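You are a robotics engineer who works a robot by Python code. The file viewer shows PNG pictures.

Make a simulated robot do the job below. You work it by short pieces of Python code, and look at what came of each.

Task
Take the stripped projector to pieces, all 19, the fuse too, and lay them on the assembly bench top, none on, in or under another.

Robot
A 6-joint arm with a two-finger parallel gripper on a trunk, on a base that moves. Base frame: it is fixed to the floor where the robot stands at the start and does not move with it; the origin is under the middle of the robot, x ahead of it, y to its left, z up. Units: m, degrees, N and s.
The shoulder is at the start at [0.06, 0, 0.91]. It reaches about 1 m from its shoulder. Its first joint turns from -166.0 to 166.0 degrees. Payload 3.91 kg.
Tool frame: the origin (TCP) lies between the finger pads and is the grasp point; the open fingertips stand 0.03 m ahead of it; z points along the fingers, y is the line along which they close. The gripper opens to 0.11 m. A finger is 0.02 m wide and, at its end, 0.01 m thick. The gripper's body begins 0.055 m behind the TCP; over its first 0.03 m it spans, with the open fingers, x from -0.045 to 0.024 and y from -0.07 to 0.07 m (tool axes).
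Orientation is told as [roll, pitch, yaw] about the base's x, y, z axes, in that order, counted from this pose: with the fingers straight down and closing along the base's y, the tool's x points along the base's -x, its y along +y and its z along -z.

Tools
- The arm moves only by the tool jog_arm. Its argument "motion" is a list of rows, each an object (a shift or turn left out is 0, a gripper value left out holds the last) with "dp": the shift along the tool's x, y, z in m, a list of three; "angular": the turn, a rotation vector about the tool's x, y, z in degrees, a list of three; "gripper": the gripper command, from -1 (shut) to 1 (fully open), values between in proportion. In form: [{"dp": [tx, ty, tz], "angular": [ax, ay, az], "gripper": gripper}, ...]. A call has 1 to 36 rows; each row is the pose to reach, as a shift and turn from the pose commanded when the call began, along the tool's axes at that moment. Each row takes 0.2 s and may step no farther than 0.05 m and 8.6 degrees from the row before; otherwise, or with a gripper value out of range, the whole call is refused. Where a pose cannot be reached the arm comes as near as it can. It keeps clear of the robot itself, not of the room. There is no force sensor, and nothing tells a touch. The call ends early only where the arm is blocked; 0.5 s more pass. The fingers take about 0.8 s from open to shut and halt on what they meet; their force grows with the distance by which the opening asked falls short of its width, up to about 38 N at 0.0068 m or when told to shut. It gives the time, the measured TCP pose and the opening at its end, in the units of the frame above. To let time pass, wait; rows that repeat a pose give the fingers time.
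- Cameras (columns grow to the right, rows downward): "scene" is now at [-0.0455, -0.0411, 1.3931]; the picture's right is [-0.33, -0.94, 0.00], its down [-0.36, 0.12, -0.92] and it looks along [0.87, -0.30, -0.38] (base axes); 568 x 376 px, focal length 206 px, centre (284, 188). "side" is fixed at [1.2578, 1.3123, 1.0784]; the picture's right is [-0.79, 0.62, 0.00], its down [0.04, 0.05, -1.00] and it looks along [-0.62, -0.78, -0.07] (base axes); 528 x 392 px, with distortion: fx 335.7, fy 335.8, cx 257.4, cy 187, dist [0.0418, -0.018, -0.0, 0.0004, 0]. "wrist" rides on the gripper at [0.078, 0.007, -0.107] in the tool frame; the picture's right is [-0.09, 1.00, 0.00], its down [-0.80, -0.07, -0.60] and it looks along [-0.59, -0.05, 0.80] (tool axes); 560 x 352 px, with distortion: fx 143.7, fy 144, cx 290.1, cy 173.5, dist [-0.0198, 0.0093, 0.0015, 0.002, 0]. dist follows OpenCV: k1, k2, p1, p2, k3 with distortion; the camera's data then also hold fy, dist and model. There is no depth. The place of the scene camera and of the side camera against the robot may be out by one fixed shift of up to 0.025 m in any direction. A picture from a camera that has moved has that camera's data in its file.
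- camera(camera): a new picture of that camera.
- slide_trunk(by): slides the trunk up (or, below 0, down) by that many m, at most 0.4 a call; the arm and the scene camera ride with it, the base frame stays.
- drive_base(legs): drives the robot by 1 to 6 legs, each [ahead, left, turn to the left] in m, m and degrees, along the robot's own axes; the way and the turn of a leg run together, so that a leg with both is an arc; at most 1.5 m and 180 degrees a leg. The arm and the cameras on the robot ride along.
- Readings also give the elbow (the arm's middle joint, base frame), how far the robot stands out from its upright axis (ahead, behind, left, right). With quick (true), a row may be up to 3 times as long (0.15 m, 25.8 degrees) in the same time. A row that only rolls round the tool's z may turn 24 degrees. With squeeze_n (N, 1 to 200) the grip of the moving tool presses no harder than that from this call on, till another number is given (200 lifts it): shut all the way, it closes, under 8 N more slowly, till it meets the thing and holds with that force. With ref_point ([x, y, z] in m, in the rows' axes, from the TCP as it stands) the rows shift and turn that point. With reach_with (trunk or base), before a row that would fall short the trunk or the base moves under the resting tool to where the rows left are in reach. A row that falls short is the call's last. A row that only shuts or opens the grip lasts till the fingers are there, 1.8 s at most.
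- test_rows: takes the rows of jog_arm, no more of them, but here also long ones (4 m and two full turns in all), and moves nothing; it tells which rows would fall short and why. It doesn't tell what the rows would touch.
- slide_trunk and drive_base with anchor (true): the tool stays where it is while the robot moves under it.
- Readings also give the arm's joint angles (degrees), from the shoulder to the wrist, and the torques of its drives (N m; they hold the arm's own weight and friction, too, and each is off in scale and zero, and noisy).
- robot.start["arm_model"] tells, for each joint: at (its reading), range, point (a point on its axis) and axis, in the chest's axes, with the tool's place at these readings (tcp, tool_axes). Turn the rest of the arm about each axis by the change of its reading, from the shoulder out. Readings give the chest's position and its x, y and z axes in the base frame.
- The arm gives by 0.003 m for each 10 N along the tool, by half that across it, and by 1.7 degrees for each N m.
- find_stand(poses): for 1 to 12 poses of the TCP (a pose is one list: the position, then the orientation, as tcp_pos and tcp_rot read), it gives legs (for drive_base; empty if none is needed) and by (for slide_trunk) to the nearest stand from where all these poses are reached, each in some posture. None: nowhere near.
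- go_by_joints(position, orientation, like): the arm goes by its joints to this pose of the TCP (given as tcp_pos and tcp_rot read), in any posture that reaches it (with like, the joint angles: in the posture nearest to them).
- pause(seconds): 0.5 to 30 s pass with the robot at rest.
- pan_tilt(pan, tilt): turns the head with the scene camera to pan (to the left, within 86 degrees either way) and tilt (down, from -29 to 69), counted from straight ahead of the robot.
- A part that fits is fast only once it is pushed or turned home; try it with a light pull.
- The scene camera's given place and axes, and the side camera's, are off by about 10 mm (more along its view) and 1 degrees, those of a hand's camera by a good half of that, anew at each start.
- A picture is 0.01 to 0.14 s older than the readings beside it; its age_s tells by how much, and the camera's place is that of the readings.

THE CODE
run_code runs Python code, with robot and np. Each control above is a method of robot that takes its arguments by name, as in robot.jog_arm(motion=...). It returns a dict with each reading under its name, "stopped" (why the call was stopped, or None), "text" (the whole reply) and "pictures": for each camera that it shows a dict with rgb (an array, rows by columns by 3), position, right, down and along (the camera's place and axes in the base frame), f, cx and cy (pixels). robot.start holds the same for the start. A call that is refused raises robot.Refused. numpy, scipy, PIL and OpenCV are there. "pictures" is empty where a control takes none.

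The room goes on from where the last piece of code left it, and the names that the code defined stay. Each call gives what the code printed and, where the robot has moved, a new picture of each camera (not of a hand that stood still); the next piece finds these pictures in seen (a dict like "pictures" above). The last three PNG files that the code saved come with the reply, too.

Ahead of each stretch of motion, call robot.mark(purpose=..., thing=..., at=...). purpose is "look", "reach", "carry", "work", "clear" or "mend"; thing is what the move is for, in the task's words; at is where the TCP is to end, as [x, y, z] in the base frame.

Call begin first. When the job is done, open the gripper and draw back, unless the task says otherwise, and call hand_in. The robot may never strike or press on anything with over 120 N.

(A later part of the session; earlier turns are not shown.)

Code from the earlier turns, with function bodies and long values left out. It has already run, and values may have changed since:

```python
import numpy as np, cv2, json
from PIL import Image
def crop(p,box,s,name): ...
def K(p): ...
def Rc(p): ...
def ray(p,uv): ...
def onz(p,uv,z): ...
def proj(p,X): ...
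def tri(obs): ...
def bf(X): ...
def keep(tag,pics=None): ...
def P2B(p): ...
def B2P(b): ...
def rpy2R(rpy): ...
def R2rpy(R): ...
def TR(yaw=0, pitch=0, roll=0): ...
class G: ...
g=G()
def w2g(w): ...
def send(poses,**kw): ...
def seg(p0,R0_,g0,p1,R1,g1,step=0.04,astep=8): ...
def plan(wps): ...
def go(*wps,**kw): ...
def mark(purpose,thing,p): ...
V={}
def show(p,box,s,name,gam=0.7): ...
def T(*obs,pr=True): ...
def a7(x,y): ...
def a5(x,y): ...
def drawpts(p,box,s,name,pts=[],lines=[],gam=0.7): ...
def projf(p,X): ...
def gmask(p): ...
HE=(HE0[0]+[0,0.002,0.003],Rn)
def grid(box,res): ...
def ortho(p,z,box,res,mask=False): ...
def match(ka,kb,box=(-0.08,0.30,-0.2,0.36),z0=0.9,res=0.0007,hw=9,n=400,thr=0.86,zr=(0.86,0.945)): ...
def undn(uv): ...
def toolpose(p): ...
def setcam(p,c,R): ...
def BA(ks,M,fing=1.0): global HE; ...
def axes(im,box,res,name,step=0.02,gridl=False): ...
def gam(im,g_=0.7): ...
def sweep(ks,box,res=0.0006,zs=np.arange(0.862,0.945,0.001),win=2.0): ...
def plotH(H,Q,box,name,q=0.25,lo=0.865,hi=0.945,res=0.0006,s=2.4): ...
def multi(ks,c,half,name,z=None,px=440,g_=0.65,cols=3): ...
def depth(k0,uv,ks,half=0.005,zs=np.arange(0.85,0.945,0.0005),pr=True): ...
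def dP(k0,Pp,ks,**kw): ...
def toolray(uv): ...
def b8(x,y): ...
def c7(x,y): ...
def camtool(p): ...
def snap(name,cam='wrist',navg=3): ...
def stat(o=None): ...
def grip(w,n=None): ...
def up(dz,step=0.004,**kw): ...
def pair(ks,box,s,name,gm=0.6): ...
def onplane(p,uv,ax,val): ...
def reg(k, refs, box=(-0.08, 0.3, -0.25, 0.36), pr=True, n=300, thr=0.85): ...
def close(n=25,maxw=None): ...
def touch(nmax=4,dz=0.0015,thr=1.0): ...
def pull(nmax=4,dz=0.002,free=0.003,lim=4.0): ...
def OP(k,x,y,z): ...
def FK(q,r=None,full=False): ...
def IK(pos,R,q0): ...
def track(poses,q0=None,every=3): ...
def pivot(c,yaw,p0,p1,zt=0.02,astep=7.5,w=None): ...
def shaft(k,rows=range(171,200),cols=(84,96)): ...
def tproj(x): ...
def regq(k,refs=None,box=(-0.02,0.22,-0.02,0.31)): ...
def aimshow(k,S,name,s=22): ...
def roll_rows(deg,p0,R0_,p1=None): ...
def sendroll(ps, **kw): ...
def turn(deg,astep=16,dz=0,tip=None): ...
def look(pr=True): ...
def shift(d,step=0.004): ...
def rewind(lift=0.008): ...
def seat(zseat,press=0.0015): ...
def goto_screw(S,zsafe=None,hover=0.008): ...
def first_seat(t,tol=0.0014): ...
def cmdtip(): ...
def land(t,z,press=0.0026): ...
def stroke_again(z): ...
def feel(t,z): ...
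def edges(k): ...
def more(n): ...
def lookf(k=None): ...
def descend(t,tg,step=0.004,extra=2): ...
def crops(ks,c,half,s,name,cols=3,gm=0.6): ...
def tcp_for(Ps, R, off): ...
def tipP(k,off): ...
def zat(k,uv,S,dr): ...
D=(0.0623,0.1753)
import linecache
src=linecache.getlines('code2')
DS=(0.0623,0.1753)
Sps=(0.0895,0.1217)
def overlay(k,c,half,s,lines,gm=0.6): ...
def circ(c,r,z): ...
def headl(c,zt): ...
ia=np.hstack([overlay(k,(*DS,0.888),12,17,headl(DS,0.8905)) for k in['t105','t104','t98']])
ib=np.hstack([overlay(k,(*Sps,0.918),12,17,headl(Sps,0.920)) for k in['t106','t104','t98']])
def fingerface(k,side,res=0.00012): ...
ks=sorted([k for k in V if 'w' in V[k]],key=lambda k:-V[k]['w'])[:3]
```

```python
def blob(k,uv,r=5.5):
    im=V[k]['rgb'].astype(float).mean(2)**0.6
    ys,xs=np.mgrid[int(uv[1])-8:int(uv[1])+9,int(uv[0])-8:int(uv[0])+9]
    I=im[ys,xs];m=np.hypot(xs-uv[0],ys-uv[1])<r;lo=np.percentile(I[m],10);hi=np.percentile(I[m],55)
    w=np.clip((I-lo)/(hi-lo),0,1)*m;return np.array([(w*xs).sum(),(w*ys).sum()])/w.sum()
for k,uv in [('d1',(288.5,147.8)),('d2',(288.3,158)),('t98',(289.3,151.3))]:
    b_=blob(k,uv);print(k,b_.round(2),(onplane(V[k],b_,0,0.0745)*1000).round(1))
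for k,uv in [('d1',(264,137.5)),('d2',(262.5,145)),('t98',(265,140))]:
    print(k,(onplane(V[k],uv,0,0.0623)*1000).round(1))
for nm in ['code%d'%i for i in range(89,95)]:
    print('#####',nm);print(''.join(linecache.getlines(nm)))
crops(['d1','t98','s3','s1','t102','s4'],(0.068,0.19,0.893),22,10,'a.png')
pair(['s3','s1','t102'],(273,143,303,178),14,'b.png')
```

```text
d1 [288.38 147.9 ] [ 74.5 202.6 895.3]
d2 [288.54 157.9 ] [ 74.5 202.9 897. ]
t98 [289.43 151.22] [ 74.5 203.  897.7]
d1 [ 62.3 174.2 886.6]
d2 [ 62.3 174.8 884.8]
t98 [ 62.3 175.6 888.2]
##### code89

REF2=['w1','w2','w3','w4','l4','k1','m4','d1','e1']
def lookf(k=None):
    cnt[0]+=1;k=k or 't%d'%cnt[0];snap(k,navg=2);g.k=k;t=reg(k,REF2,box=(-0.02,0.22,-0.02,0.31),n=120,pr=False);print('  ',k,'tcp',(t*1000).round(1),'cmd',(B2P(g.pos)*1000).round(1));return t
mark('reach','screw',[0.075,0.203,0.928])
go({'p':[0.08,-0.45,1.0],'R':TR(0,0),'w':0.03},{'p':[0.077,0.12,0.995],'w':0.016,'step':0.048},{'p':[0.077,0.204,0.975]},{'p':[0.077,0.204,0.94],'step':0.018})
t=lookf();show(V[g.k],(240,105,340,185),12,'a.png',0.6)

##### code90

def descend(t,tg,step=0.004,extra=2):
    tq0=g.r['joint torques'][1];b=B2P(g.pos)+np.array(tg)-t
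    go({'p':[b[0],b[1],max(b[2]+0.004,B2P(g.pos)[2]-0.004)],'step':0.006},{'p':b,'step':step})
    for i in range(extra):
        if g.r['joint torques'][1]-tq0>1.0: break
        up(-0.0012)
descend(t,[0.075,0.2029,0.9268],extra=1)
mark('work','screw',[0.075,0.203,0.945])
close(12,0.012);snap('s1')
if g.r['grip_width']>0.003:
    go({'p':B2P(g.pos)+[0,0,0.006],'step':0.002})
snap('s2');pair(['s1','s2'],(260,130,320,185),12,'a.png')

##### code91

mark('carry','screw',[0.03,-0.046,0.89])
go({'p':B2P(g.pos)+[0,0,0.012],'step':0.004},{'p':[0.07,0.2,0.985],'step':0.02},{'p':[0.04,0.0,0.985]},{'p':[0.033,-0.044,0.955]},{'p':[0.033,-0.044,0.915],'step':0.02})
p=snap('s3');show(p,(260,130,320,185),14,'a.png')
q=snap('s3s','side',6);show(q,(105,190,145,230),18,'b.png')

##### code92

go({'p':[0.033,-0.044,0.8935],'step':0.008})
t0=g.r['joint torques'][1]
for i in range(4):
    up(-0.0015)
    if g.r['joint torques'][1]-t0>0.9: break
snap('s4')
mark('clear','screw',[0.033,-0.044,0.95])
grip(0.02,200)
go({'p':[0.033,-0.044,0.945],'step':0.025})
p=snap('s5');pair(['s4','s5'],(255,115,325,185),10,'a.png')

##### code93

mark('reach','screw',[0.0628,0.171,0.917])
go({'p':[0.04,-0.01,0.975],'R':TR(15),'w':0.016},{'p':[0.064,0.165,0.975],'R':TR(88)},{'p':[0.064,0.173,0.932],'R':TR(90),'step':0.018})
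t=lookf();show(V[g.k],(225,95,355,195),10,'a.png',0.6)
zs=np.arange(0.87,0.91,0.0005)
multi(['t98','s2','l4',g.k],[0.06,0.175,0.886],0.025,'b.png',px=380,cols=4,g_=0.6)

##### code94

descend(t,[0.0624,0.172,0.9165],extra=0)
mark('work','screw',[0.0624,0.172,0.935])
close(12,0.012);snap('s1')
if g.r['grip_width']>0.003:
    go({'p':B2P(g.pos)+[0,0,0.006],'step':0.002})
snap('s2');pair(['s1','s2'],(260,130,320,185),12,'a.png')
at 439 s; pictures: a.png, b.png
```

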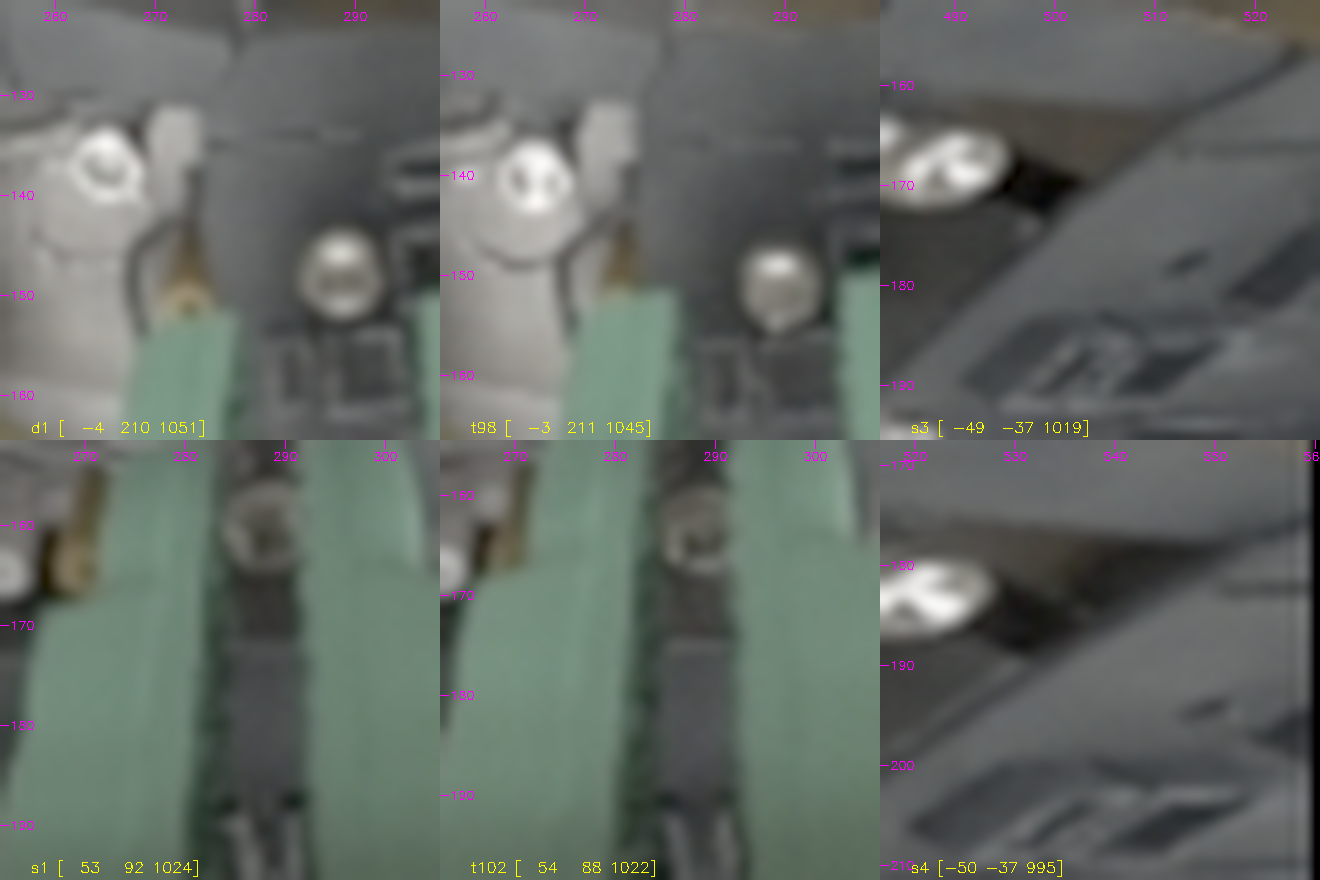

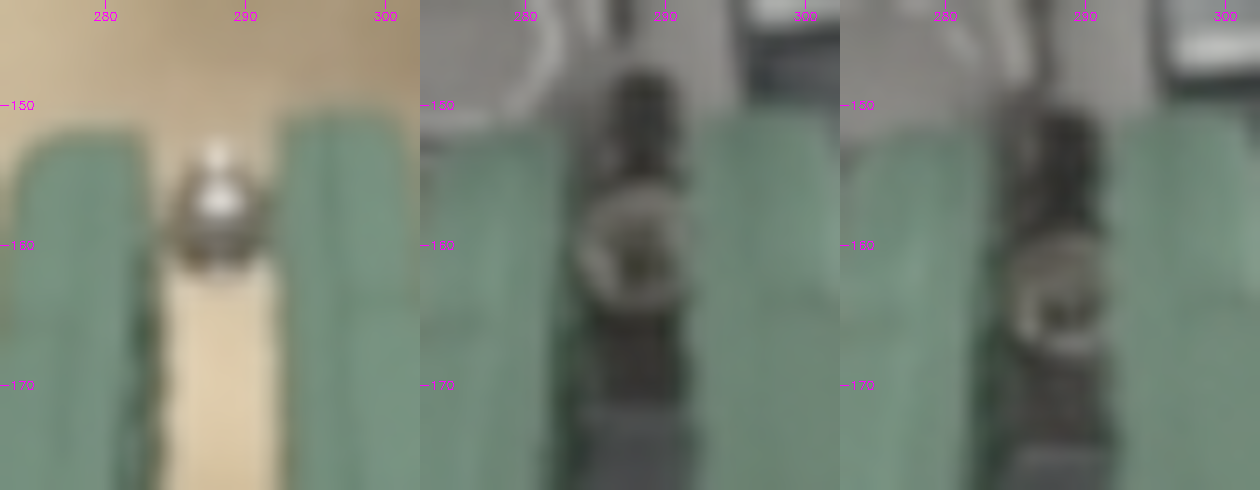

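```python
Rt=TR(113,-9);OFF=(-0.0045,0,0.030)
cur=tipP(g.k,(-0.003,0,0.030));err=cur-B2P(g.pos+g.R@np.array([-0.003,0,0.030]));print(err*1000)
tg=tcp_for(np.array([0.0623,0.1753,0.8925])-err*[1,1,0.5],Rt,OFF)
go({'p':B2P(g.pos)+[0,0,0.004]},{'p':tg,'R':Rt,'w':0.0125,'astep':6},squeeze_n=200)
t=lookf();print(tipP(g.k,OFF)*1000)
crops([g.k],(0.062,0.175,0.888),32,12,'a.png',cols=1)
```

```text
[-1.7926 -1.8149 -1.9226]
t 440.9 P [ 65.7 168.6 921.4] err [-2.  -0.1 -1. ] rot [-0.1, -9.0, 79.2] w 0.013 tq [-0.99, -20.59, -0.41, -6.38, -0.58, -0.03, -0.24] j [-29.9, 41.4, 0.0, 84.4, 11.1, 52.2, -81.1] cz 1.0302
   t108 tcp [ 66.5 167.  920.4] cmd [ 67.7 168.7 922.4]
[ 63.0255 175.4802 891.4916]
at 441 s; pictures: scene, wrist, side, a.png
```

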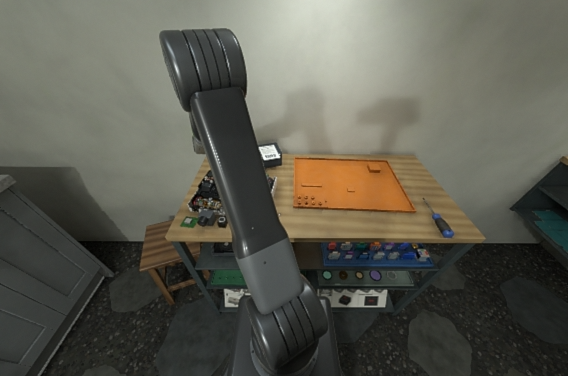

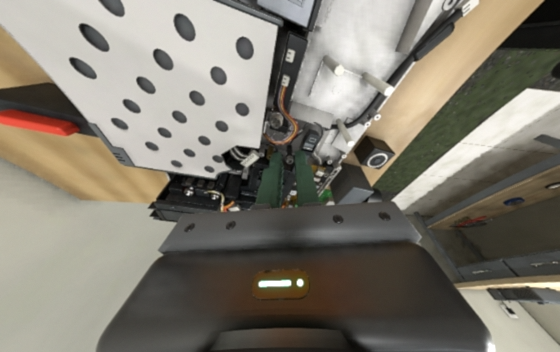

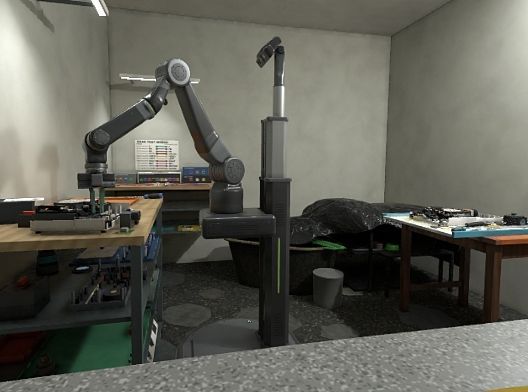

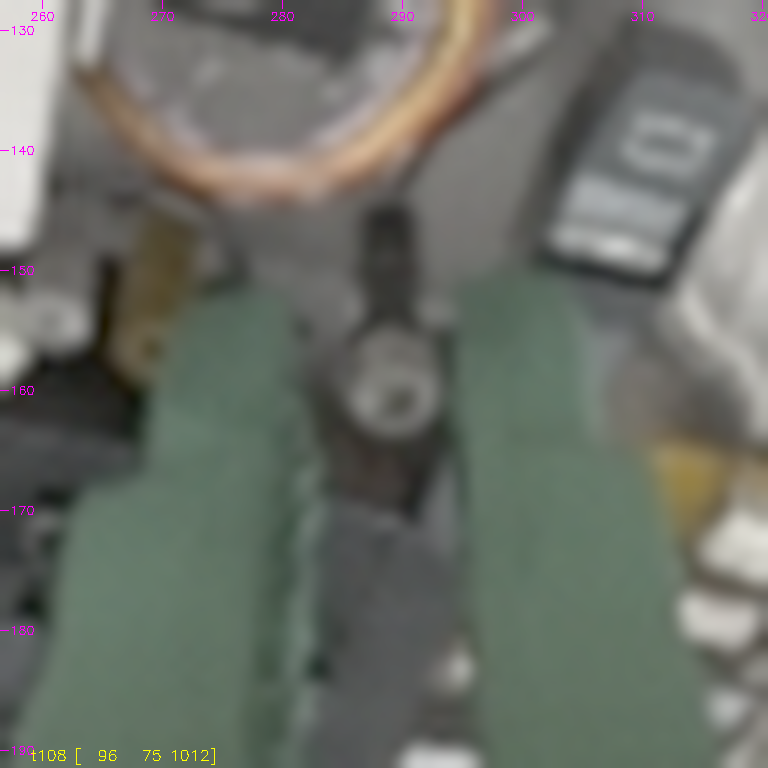

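```python
tp=tipP(g.k,OFF)
descend(tp,(0.0621,0.1752,0.8852),extra=1)
t=lookf();print(tipP(g.k,OFF)*1000)
crops([g.k],(0.062,0.175,0.888),32,12,'a.png',cols=1)
```

```text
t 441.8 P [ 64.5 167.  916.7] err [-2.3 -1.4  0.6] rot [0.0, -9.0, 79.2] w 0.013 tq [-0.59, -20.92, -0.27, -6.21, -0.42, -0.19, -0.25] j [-29.9, 41.9, 0.0, 84.6, 11.2, 51.5, -81.2] cz 1.0302
t 442.3 P [ 64.5 166.8 916.3] err [-2.2 -1.7  1.4] rot [0.0, -9.0, 79.2] w 0.013 tq [0.03, -19.6, -0.01, -4.72, -0.43, -0.15, -0.32] j [-29.9, 41.9, 0.0, 84.6, 11.2, 51.5, -81.3] cz 1.0303
   t109 tcp [ 65.8 166.7 914.8] cmd [ 66.7 168.4 914.9]
[ 62.2157 175.1856 885.9025]
at 442 s; pictures: scene, wrist, side, a.png
```

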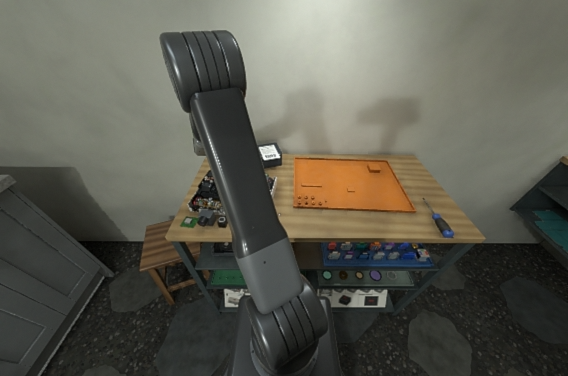

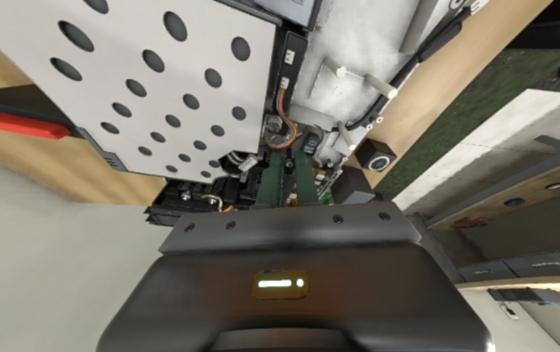

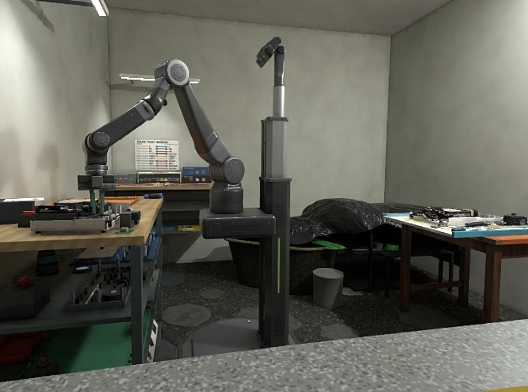

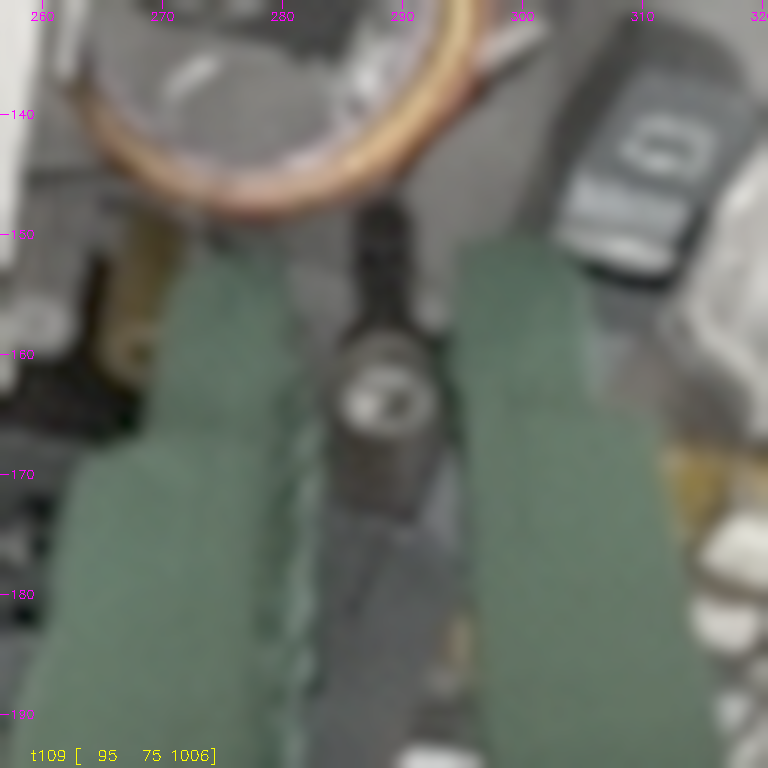

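```python
up(0.0008)
close(22,0.009)
t=lookf();k1=g.k;print(tipP(g.k,OFF)*1000)
mark('work','duct screw',B2P(g.pos)+[0,0,0.012])
for i in range(4):
    up(0.0015)
    if g.r['grip_width']<0.005 or g.r['joint torques'][3]<-7.5: break
t=lookf();print(tipP(g.k,OFF)*1000)
pair([k1,g.k],(265,135,315,185),12,'a.png')
```

```text
t 442.6 P [ 64.5 166.8 916.3] err [-2.2 -1.7  0.6] rot [0.0, -9.0, 79.2] w 0.013 tq [-0.22, -19.99, -0.22, -5.18, -0.51, 0.08, -0.29] j [-29.9, 41.9, 0.0, 84.6, 11.3, 51.5, -81.3] cz 1.0303
t 443.4 P [ 64.6 166.7 916.3] err [-2.2 -1.8  0.6] rot [0.1, -9.2, 79.1] w 0.0076 tq [-0.21, -19.78, -0.2, -4.92, -0.53, -0.05, -0.29] j [-29.8, 42.0, 0.0, 84.5, 11.3, 51.7, -81.4] cz 1.0302
   t110 tcp [ 65.9 166.7 914.6] cmd [ 66.7 168.4 915.7]
[ 62.3056 175.2065 885.7128]
t 443.8 P [ 64.6 166.7 916.3] err [-2.2 -1.8 -0.9] rot [0.2, -9.2, 79.1] w 0.0076 tq [-0.51, -22.98, -0.26, -5.91, -0.73, 0.19, -0.21] j [-29.8, 41.9, 0.0, 84.5, 11.3, 51.7, -81.4] cz 1.0301
t 444.1 P [ 64.6 166.7 916.3] err [-2.2 -1.8 -2.4] rot [0.2, -9.1, 79.1] w 0.0076 tq [-0.99, -24.66, -0.16, -6.41, -0.78, 0.25, -0.2] j [-29.9, 41.9, 0.0, 84.5, 11.3, 51.7, -81.3] cz 1.0301
t 444.7 P [ 65.2 165.8 917.7] err [-1.5 -2.6 -2.5] rot [0.2, -9.1, 79.1] w 0.0076 tq [0.02, -21.16, 0.03, -6.16, -0.52, -0.08, -0.28] j [-29.8, 41.7, 0.0, 84.3, 11.2, 52.2, -81.3] cz 1.0303
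t 445.2 P [ 65.9 166.8 921.3] err [-0.8 -1.7 -0.4] rot [0.2, -9.1, 79.1] w 0.0076 tq [-0.29, -21.69, -0.02, -5.85, -0.62, 0.04, -0.19] j [-29.8, 41.5, 0.0, 84.3, 11.2, 52.3, -81.3] cz 1.0302
   t111 tcp [ 66.4 166.2 919.6] cmd [ 66.7 168.4 921.7]
[ 62.7319 174.6677 890.7015]
at 445 s; pictures: scene, wrist, side, a.png
```

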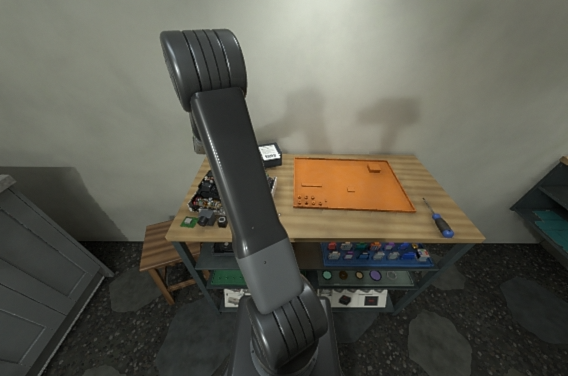

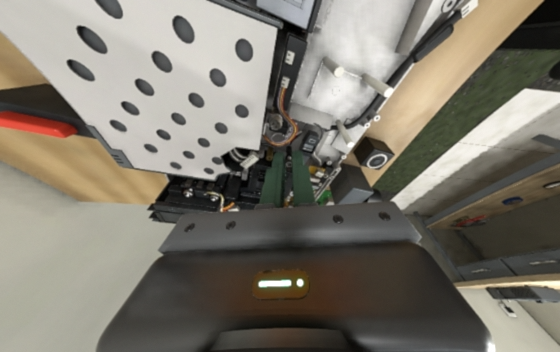

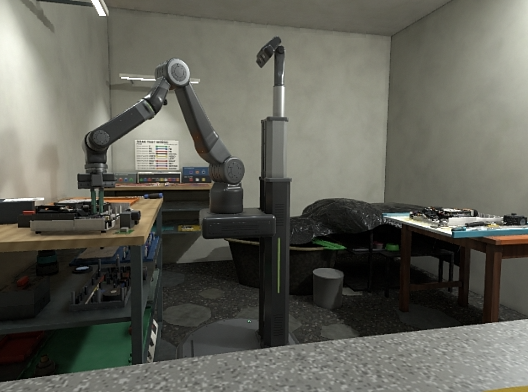

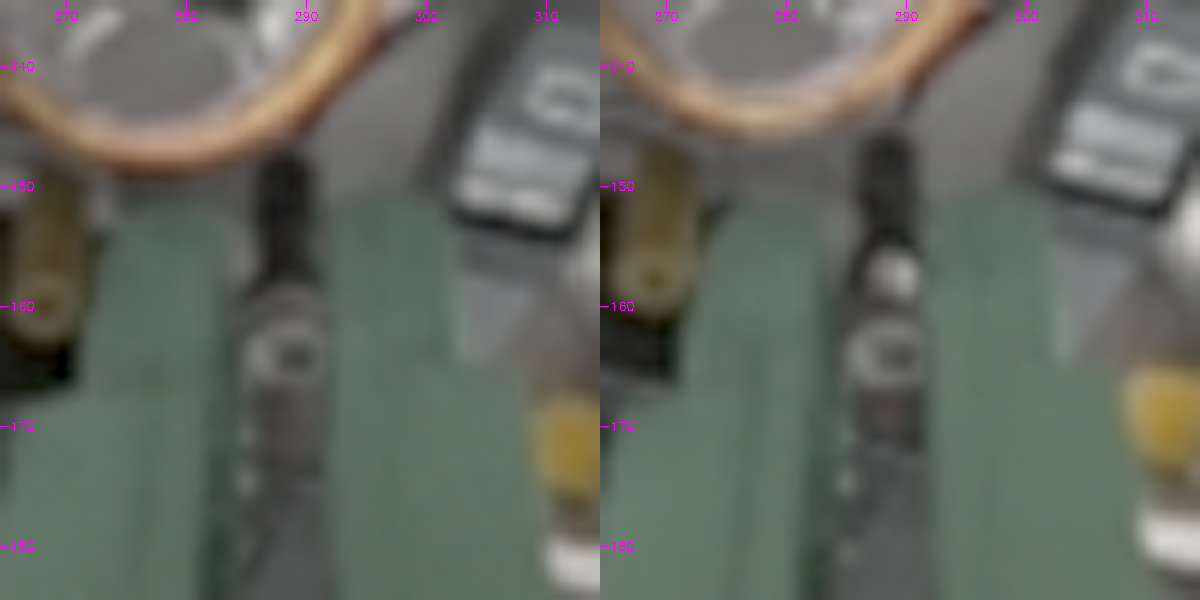

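```python
Rt=TR(60,0)@(TR(113,0).T@TR(113,-9))
tg=tcp_for((0.077,-0.044,0.8635),Rt,OFF)
mark('carry','duct screw',tg-[0,0,0.003])
b0=B2P(g.pos)
go({'p':b0+[0,0,0.010],'step':0.005},{'p':b0+[-0.004,-0.004,0.05],'step':0.02},{'p':[0.066,0.0,0.975],'R':Rt},{'p':tg+[0,0,0.055]},{'p':tg+[0,0,0.012],'step':0.02},{'p':tg,'step':0.006})
print(touch(5))
snap('s6');show(V['s6'],(240,110,340,200),8,'a.png')
```

```text
t 449.5 P [ 68.5 -55.1 892.8] err [-3.9 -3.2  0.4] rot [-0.1, -9.1, 26.4] w 0.0076 tq [-0.69, -18.42, 0.07, -4.26, -0.5, -0.05, -0.19] j [-6.4, 36.3, 0.0, 102.2, 11.0, 35.5, -53.8] cz 1.0304
t 450.6 P [ 70.3 -52.1 889.4] err [-2.1 -0.2 -1.5] rot [-0.1, -9.1, 26.4] w 0.0076 tq [-0.92, -17.51, -0.08, -4.35, -0.49, -0.18, -0.23] j [-6.7, 36.7, 0.0, 102.1, 11.0, 35.1, -53.6] cz 1.0304
t 451.0 P [ 69.8 -53.  888.2] err [-2.6 -1.1 -1.2] rot [-0.1, -9.1, 26.4] w 0.0076 tq [-0.36, -17.83, -0.34, -4.23, -0.31, -0.2, -0.28] j [-6.6, 36.7, 0.0, 102.3, 11.2, 34.9, -53.8] cz 1.0304
t 451.4 P [ 69.9 -53.1 887.8] err [-2.6 -1.2 -0.1] rot [-0.1, -9.1, 26.4] w 0.0076 tq [-0.1, -16.07, -0.1, -4.53, -0.27, -0.37, -0.28] j [-6.6, 36.8, 0.0, 102.3, 11.2, 34.9, -53.8] cz 1.0305
t 451.9 P [ 69.2 -53.3 887.9] err [-3.3 -1.4  1.5] rot [-0.1, -9.3, 26.6] w 0.0076 tq [0.58, -13.35, 0.03, -3.24, -0.38, -0.44, -0.25] j [-6.4, 37.0, 0.0, 102.1, 11.6, 34.9, -54.4] cz 1.0299
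True
at 452 s; pictures: scene, wrist, side, a.png
```

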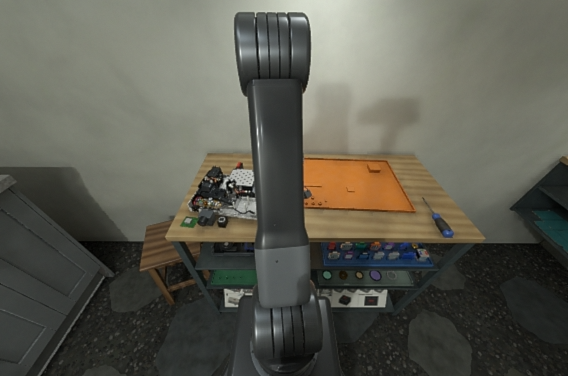

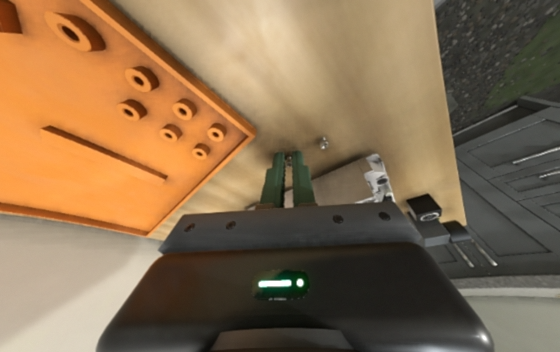

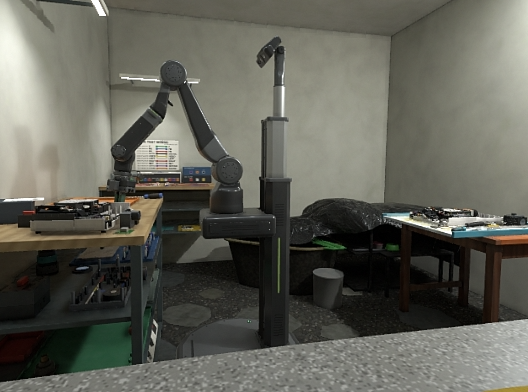

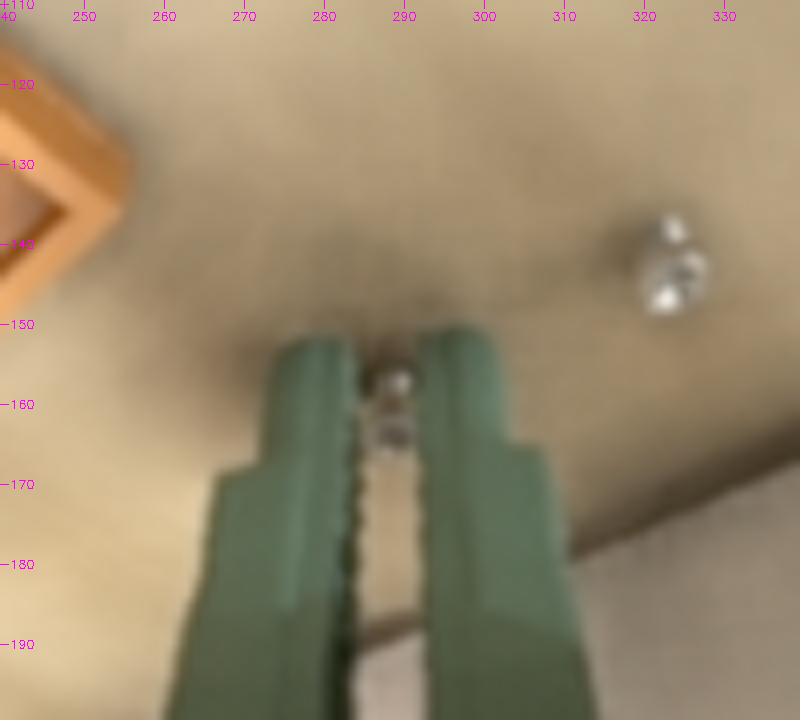

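```python
up(0.0022)
mark('clear','duct screw',B2P(g.pos)+[0,0,0.06])
grip(0.016,200)
go({'p':B2P(g.pos)+[0,0,0.02],'step':0.02},{'p':B2P(g.pos)+[0,0.005,0.075],'R':TR(40,-4)})
snap('s7');show(V['s7'],(220,80,360,180),6,'a.png')
multi(['t104','t109','t98','d1','t106','w4'],(0.088,0.122,0.914),0.028,'b.png')
```

```text
t 452.6 P [ 69.9 -53.8 887.1] err [-2.6 -1.9 -1.5] rot [-0.1, -9.1, 26.3] w 0.0076 tq [-0.95, -16.71, -0.02, -4.35, -0.47, -0.23, -0.19] j [-6.5, 36.9, 0.0, 102.1, 11.2, 35.0, -53.9] cz 1.0296
t 453.3 P [ 71.2 -54.5 887.4] err [-1.2 -2.6 -1.2] rot [-0.1, -9.0, 26.3] w 0.0152 tq [-1.03, -18.0, 0.09, -4.02, -0.52, -0.17, -0.2] j [-6.4, 37.0, 0.0, 102.0, 11.2, 35.1, -54.0] cz 1.0296
t 454.5 P [ 69.5 -49.5 962.3] err [-2.9 -2.6 -1.3] rot [0.0, -4.0, 5.9] w 0.0152 tq [-0.5, -15.61, -0.15, -5.95, -0.58, -0.08, -0.32] j [-9.6, 28.8, 0.0, 99.2, 2.0, 48.2, -22.9] cz 1.0296
at 455 s; pictures: scene, wrist, side, a.png, b.png
```

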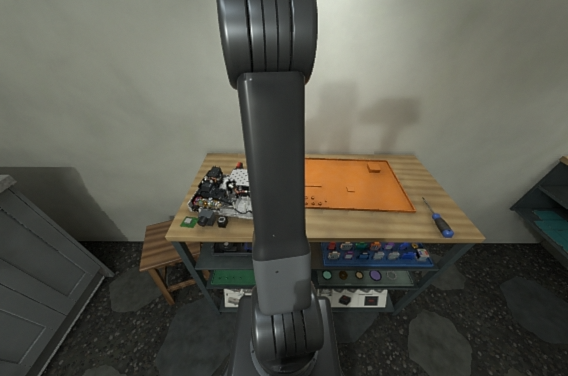

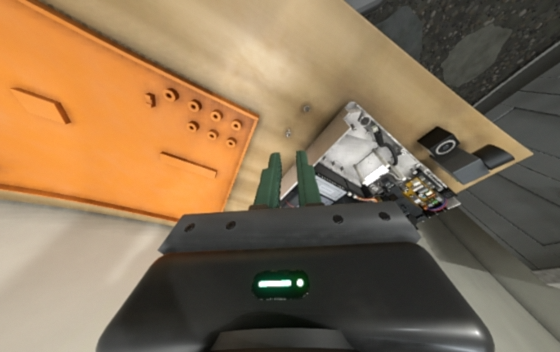

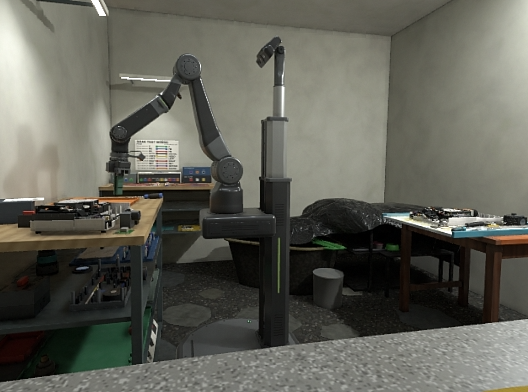

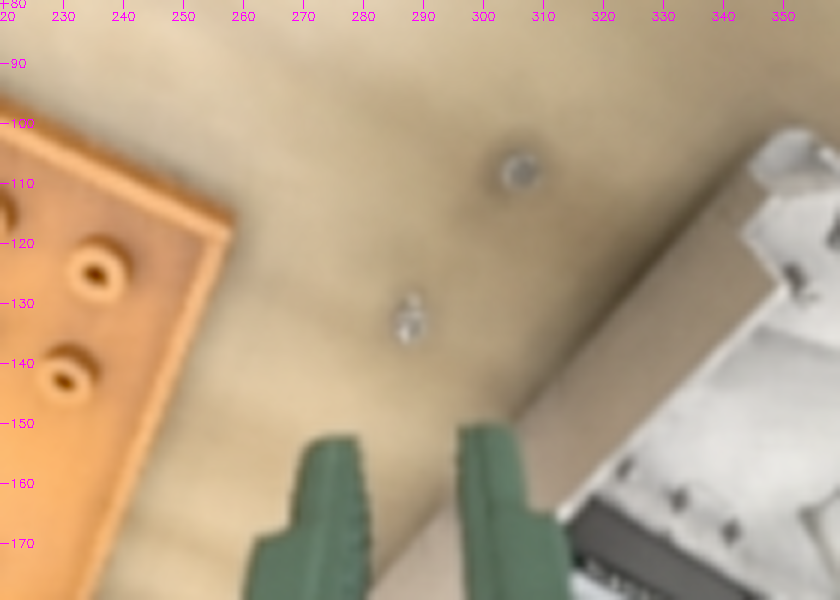

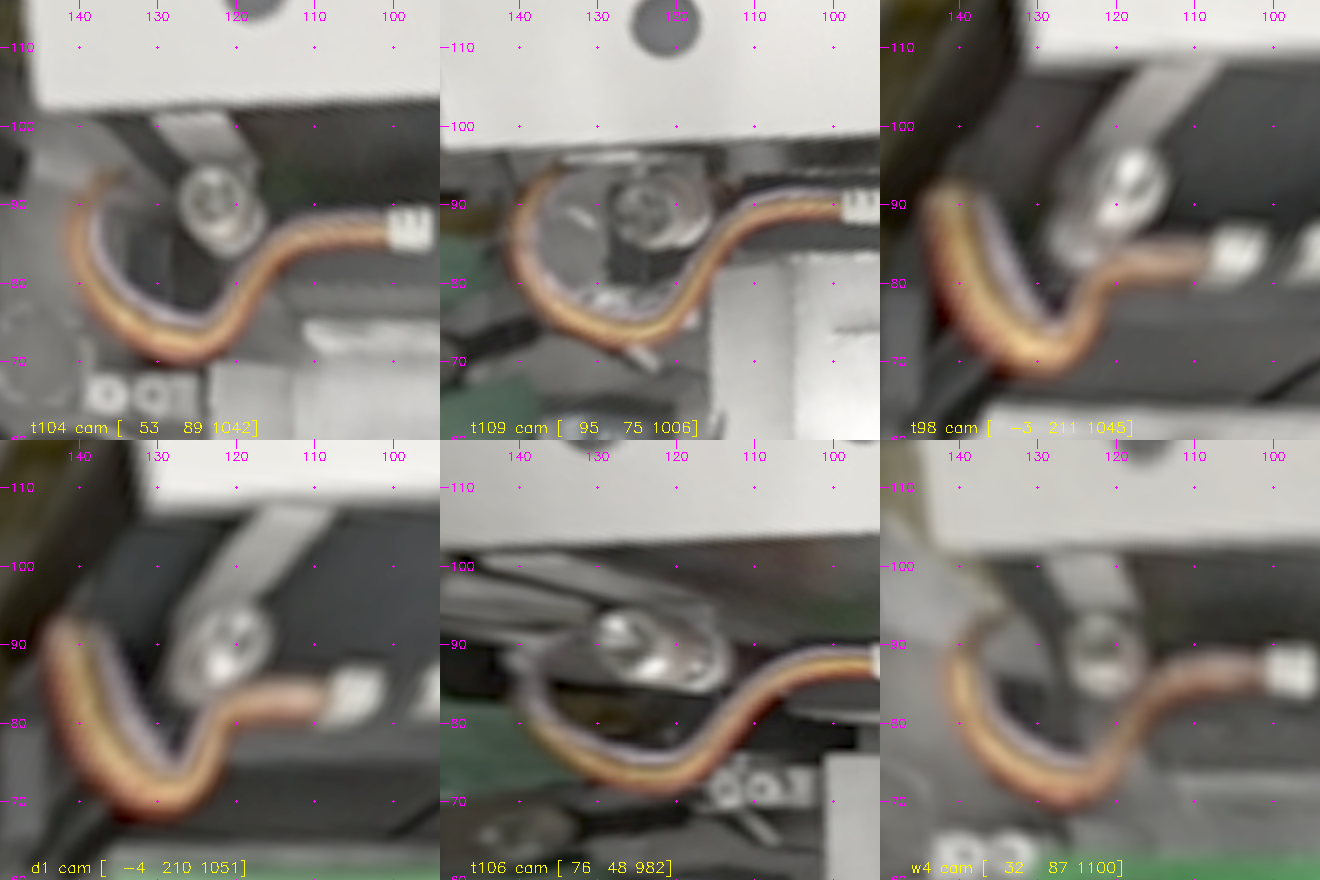

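```python
REF2=['w1','w2','w3','w4','l4','k1','m4','d1','e1','t104','t98']
Rt=TR(0,-6);OFF=(-0.0045,0,0.030);SS=np.array([0.0892,0.1216,0.9135])
tg=tcp_for(SS,Rt,OFF);print(tg)
mark('reach','shield screw',tg)
go({'p':[0.076,0.02,0.985],'R':TR(20,-5),'w':0.014},{'p':tg+[0.0,0.0,0.04],'R':Rt},{'p':tg+[0.0005,0.0018,0.021],'step':0.012})
t=lookf();print(tipP(g.k,OFF)*1000)
crops([g.k],(0.089,0.1216,0.915),40,10,'a.png',cols=1)
```

```text
[0.0816 0.1216 0.9429]
t 456.7 P [ 80.1 125.  962.7] err [-2.   1.6 -1.2] rot [-0.1, -5.7, -33.5] w 0.0134 tq [-0.58, -19.83, -0.17, -5.82, -0.63, -0.17, -0.29] j [-30.2, 35.4, 0.0, 89.2, -4.6, 51.0, 41.3] cz 1.0294
   t112 tcp [ 80.1 123.9 963.1] cmd [ 82.1 123.4 963.9]
[ 87.5036 123.7981 933.675 ]
at 457 s; pictures: scene, wrist, side, a.png
```

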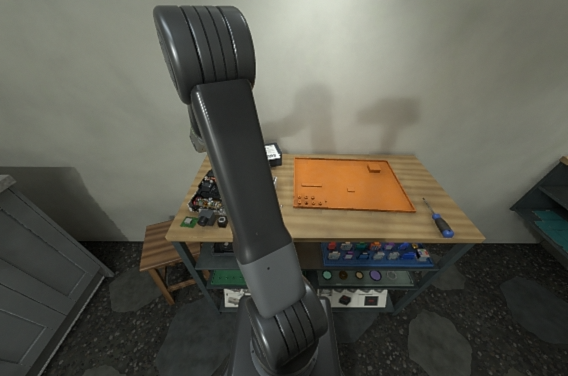

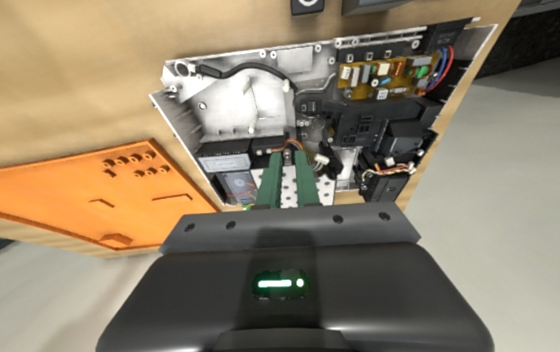

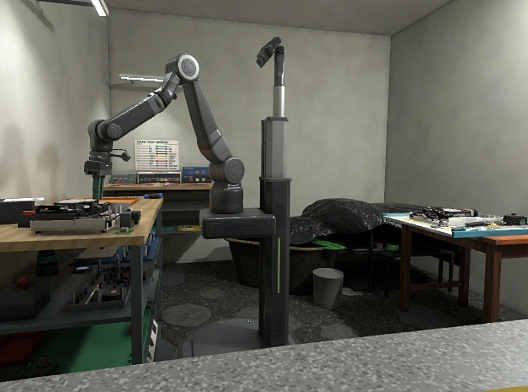

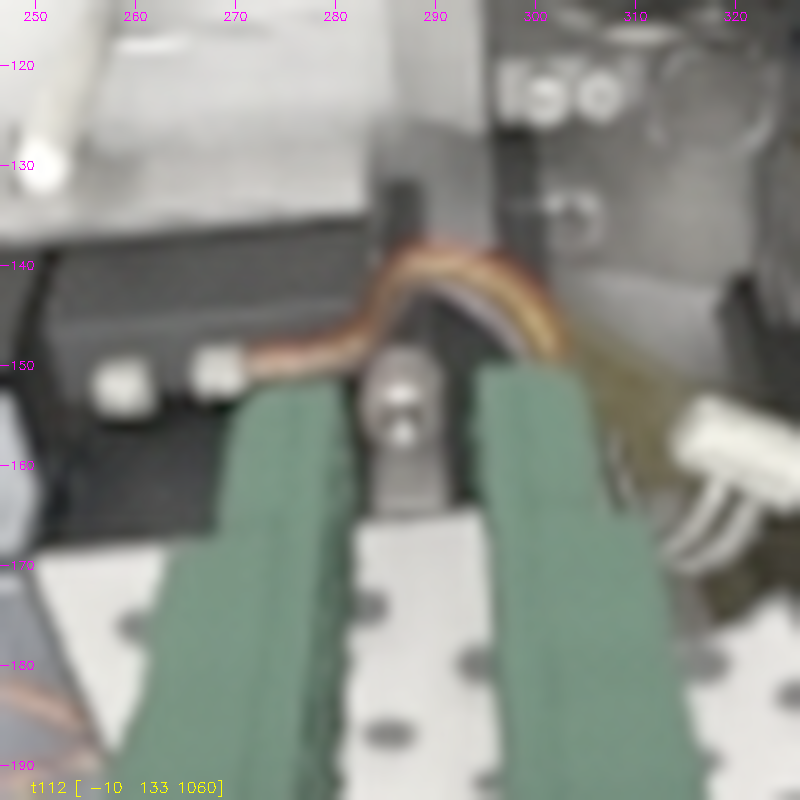

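```python
print(onplane(V[g.k],(286.7,155),2,0.918)*1000)
tp=tipP(g.k,OFF)
b=B2P(g.pos)+np.array([0.0890,0.1215,0.9232])-tp
go({'p':b+[0,0,0.005],'step':0.006},{'p':b,'step':0.005})
t=lookf();tp=tipP(g.k,OFF);print(tp*1000)
descend(tp,(0.0892,0.1215,0.9140),extra=0)
t=lookf();print(tipP(g.k,OFF)*1000)
crops([g.k],(0.089,0.1216,0.915),32,12,'a.png',cols=1)
```

```text
[ 89.0408 121.5683 918.    ]
t 457.6 P [ 81.5 120.8 953. ] err [-2.1 -0.3 -0.4] rot [0.0, -5.7, -33.5] w 0.0134 tq [-0.79, -19.66, -0.1, -5.91, -0.75, -0.17, -0.23] j [-29.7, 36.4, 0.0, 89.7, -4.7, 49.4, 40.9] cz 1.0294
   t113 tcp [ 82.1 120.5 952.2] cmd [ 83.6 121.1 953.4]
[ 89.5167 120.4933 922.8121]
t 458.4 P [ 82.  122.1 946. ] err [-1.2 -0.   1.4] rot [0.1, -5.8, -33.5] w 0.0134 tq [-0.12, -16.18, -0.01, -4.93, -0.37, -0.27, -0.3] j [-29.8, 37.1, 0.0, 90.1, -4.8, 48.3, 41.1] cz 1.0296
   t114 tcp [ 81.9 121.3 945.5] cmd [ 83.3 122.1 944.6]
[ 89.4493 121.2543 916.0764]
at 458 s; pictures: scene, wrist, side, a.png
```

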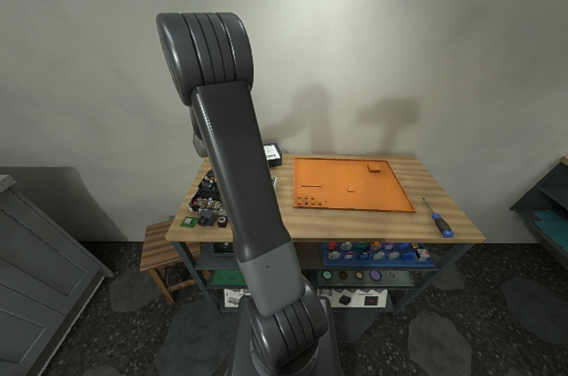

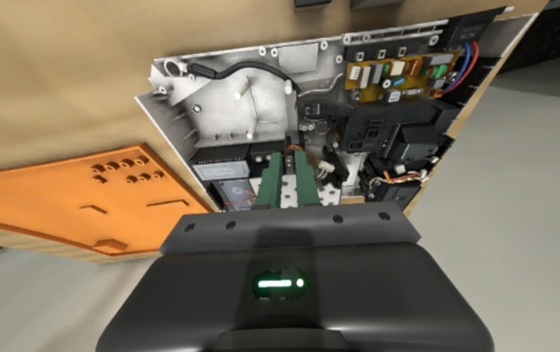

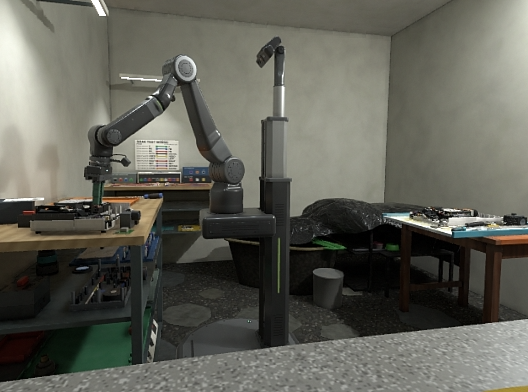

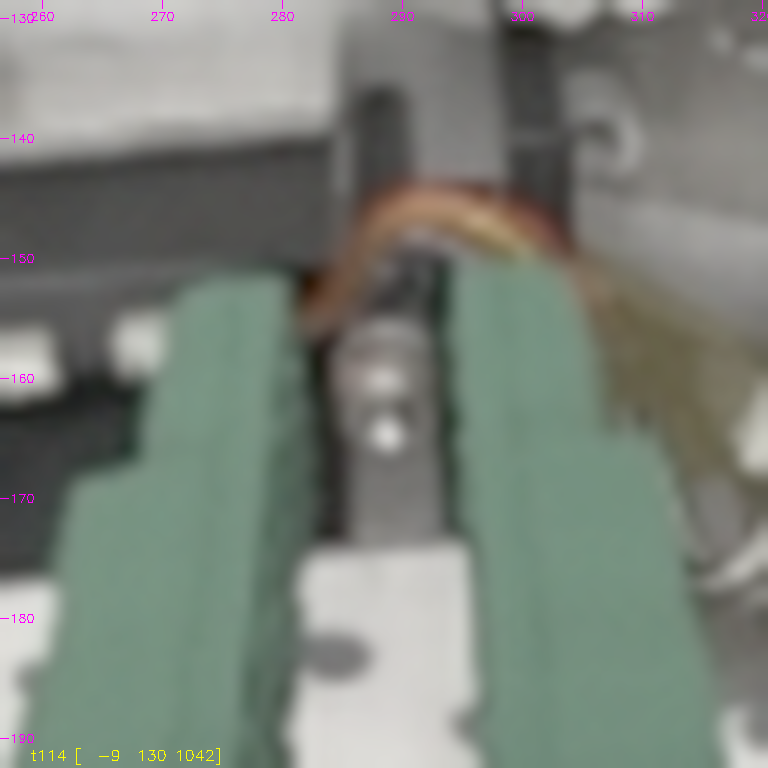

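```python
cp=B2P(g.pos+g.R@np.array(OFF))
Rt=TR(0,-0.5)
go({'p':tcp_for(cp+[-0.0008,0.0002,0.0015],TR(0,-3),OFF),'R':TR(0,-3)},{'p':tcp_for(cp+[-0.0008,0.0002,-0.0004],Rt,OFF),'R':Rt})
t=lookf();print(tipP(g.k,OFF)*1000)
crops([g.k],(0.089,0.1216,0.915),32,12,'a.png',cols=1)
```

```text
t 459.1 P [ 82.6 120.5 945.2] err [-2.7 -1.8  0.4] rot [0.2, -0.5, -33.4] w 0.0135 tq [0.2, -18.44, -0.17, -5.33, -0.69, -0.24, -0.28] j [-28.3, 38.7, 0.0, 86.0, -0.2, 54.7, 36.6] cz 1.0295
   t115 tcp [ 83.9 121.6 945.1] cmd [ 85.3 122.3 944.8]
[ 88.675  121.6675 915.1333]
at 459 s; pictures: scene, wrist, side, a.png
```

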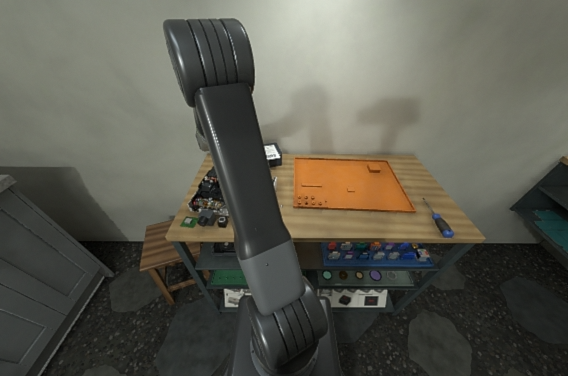

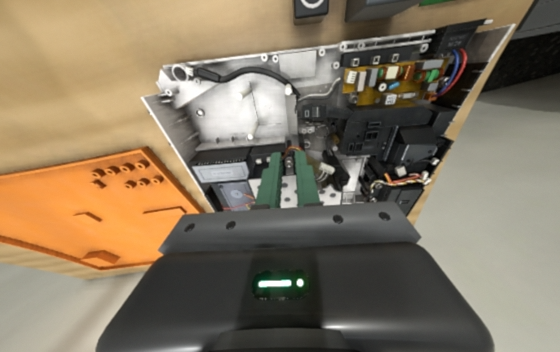

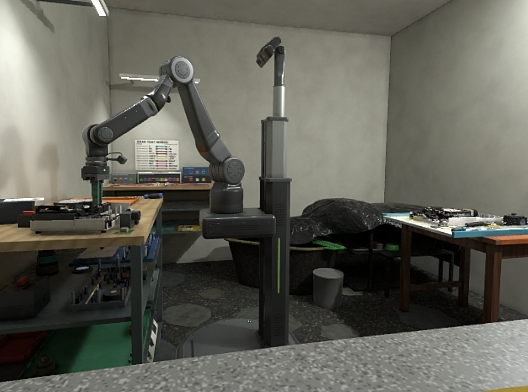

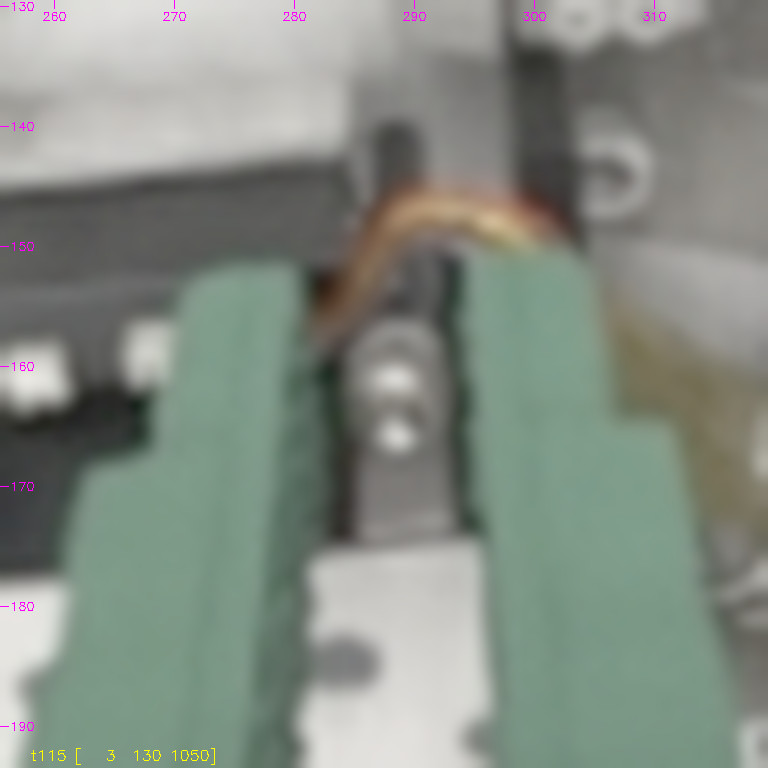

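```python
def extract(thing,n=22,nmax=6,dz=0.0016,lim=9.0):
    close(n,0.0095)
    if g.r['grip_width']<0.005: print('no grip');return False
    mark('work',thing,B2P(g.pos)+[0,0,0.010])
    z0=g.r['tcp_pos'][2];q0=g.r['joint torques'][1]
    for i in range(nmax):
        up(dz*(1.5 if i==0 else 1))
        if g.r['grip_width']<0.005: print('slipped');return False
        if g.r['tcp_pos'][2]-z0>0.0025: return True
        if q0-g.r['joint torques'][1]>lim: print('holds');return False
    return False
print(extract('shield screw'))
t=lookf();print(tipP(g.k,OFF)*1000)
pair(['t115',g.k],(265,135,315,185),12,'a.png')
```

```text
t 460.3 P [ 83.  120.8 945.2] err [-2.3 -1.5  0.4] rot [-0.1, -0.3, -33.4] w 0.0078 tq [0.09, -18.02, -0.04, -4.68, -0.68, 0.08, -0.33] j [-28.3, 38.8, 0.0, 85.7, -0.2, 55.1, 36.8] cz 1.0294
t 460.8 P [ 83.  120.5 945.3] err [-2.3 -1.8 -1.9] rot [-0.1, -0.3, -33.4] w 0.0077 tq [-0.85, -20.67, -0.09, -5.91, -0.92, -0.02, -0.22] j [-28.3, 38.8, 0.0, 85.7, -0.3, 55.3, 36.8] cz 1.0293
t 461.2 P [ 84.  122.2 949.3] err [-1.3 -0.1  0.5] rot [-0.2, -0.3, -33.4] w 0.0077 tq [-0.34, -20.58, -0.08, -6.35, -0.75, 0.06, -0.24] j [-28.3, 38.6, 0.0, 85.7, -0.4, 55.5, 36.8] cz 1.0294
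True
   t116 tcp [ 84.1 121.3 947.4] cmd [ 85.3 122.3 948.8]
[ 88.8017 121.1535 917.4275]
at 461 s; pictures: scene, wrist, side, a.png
```

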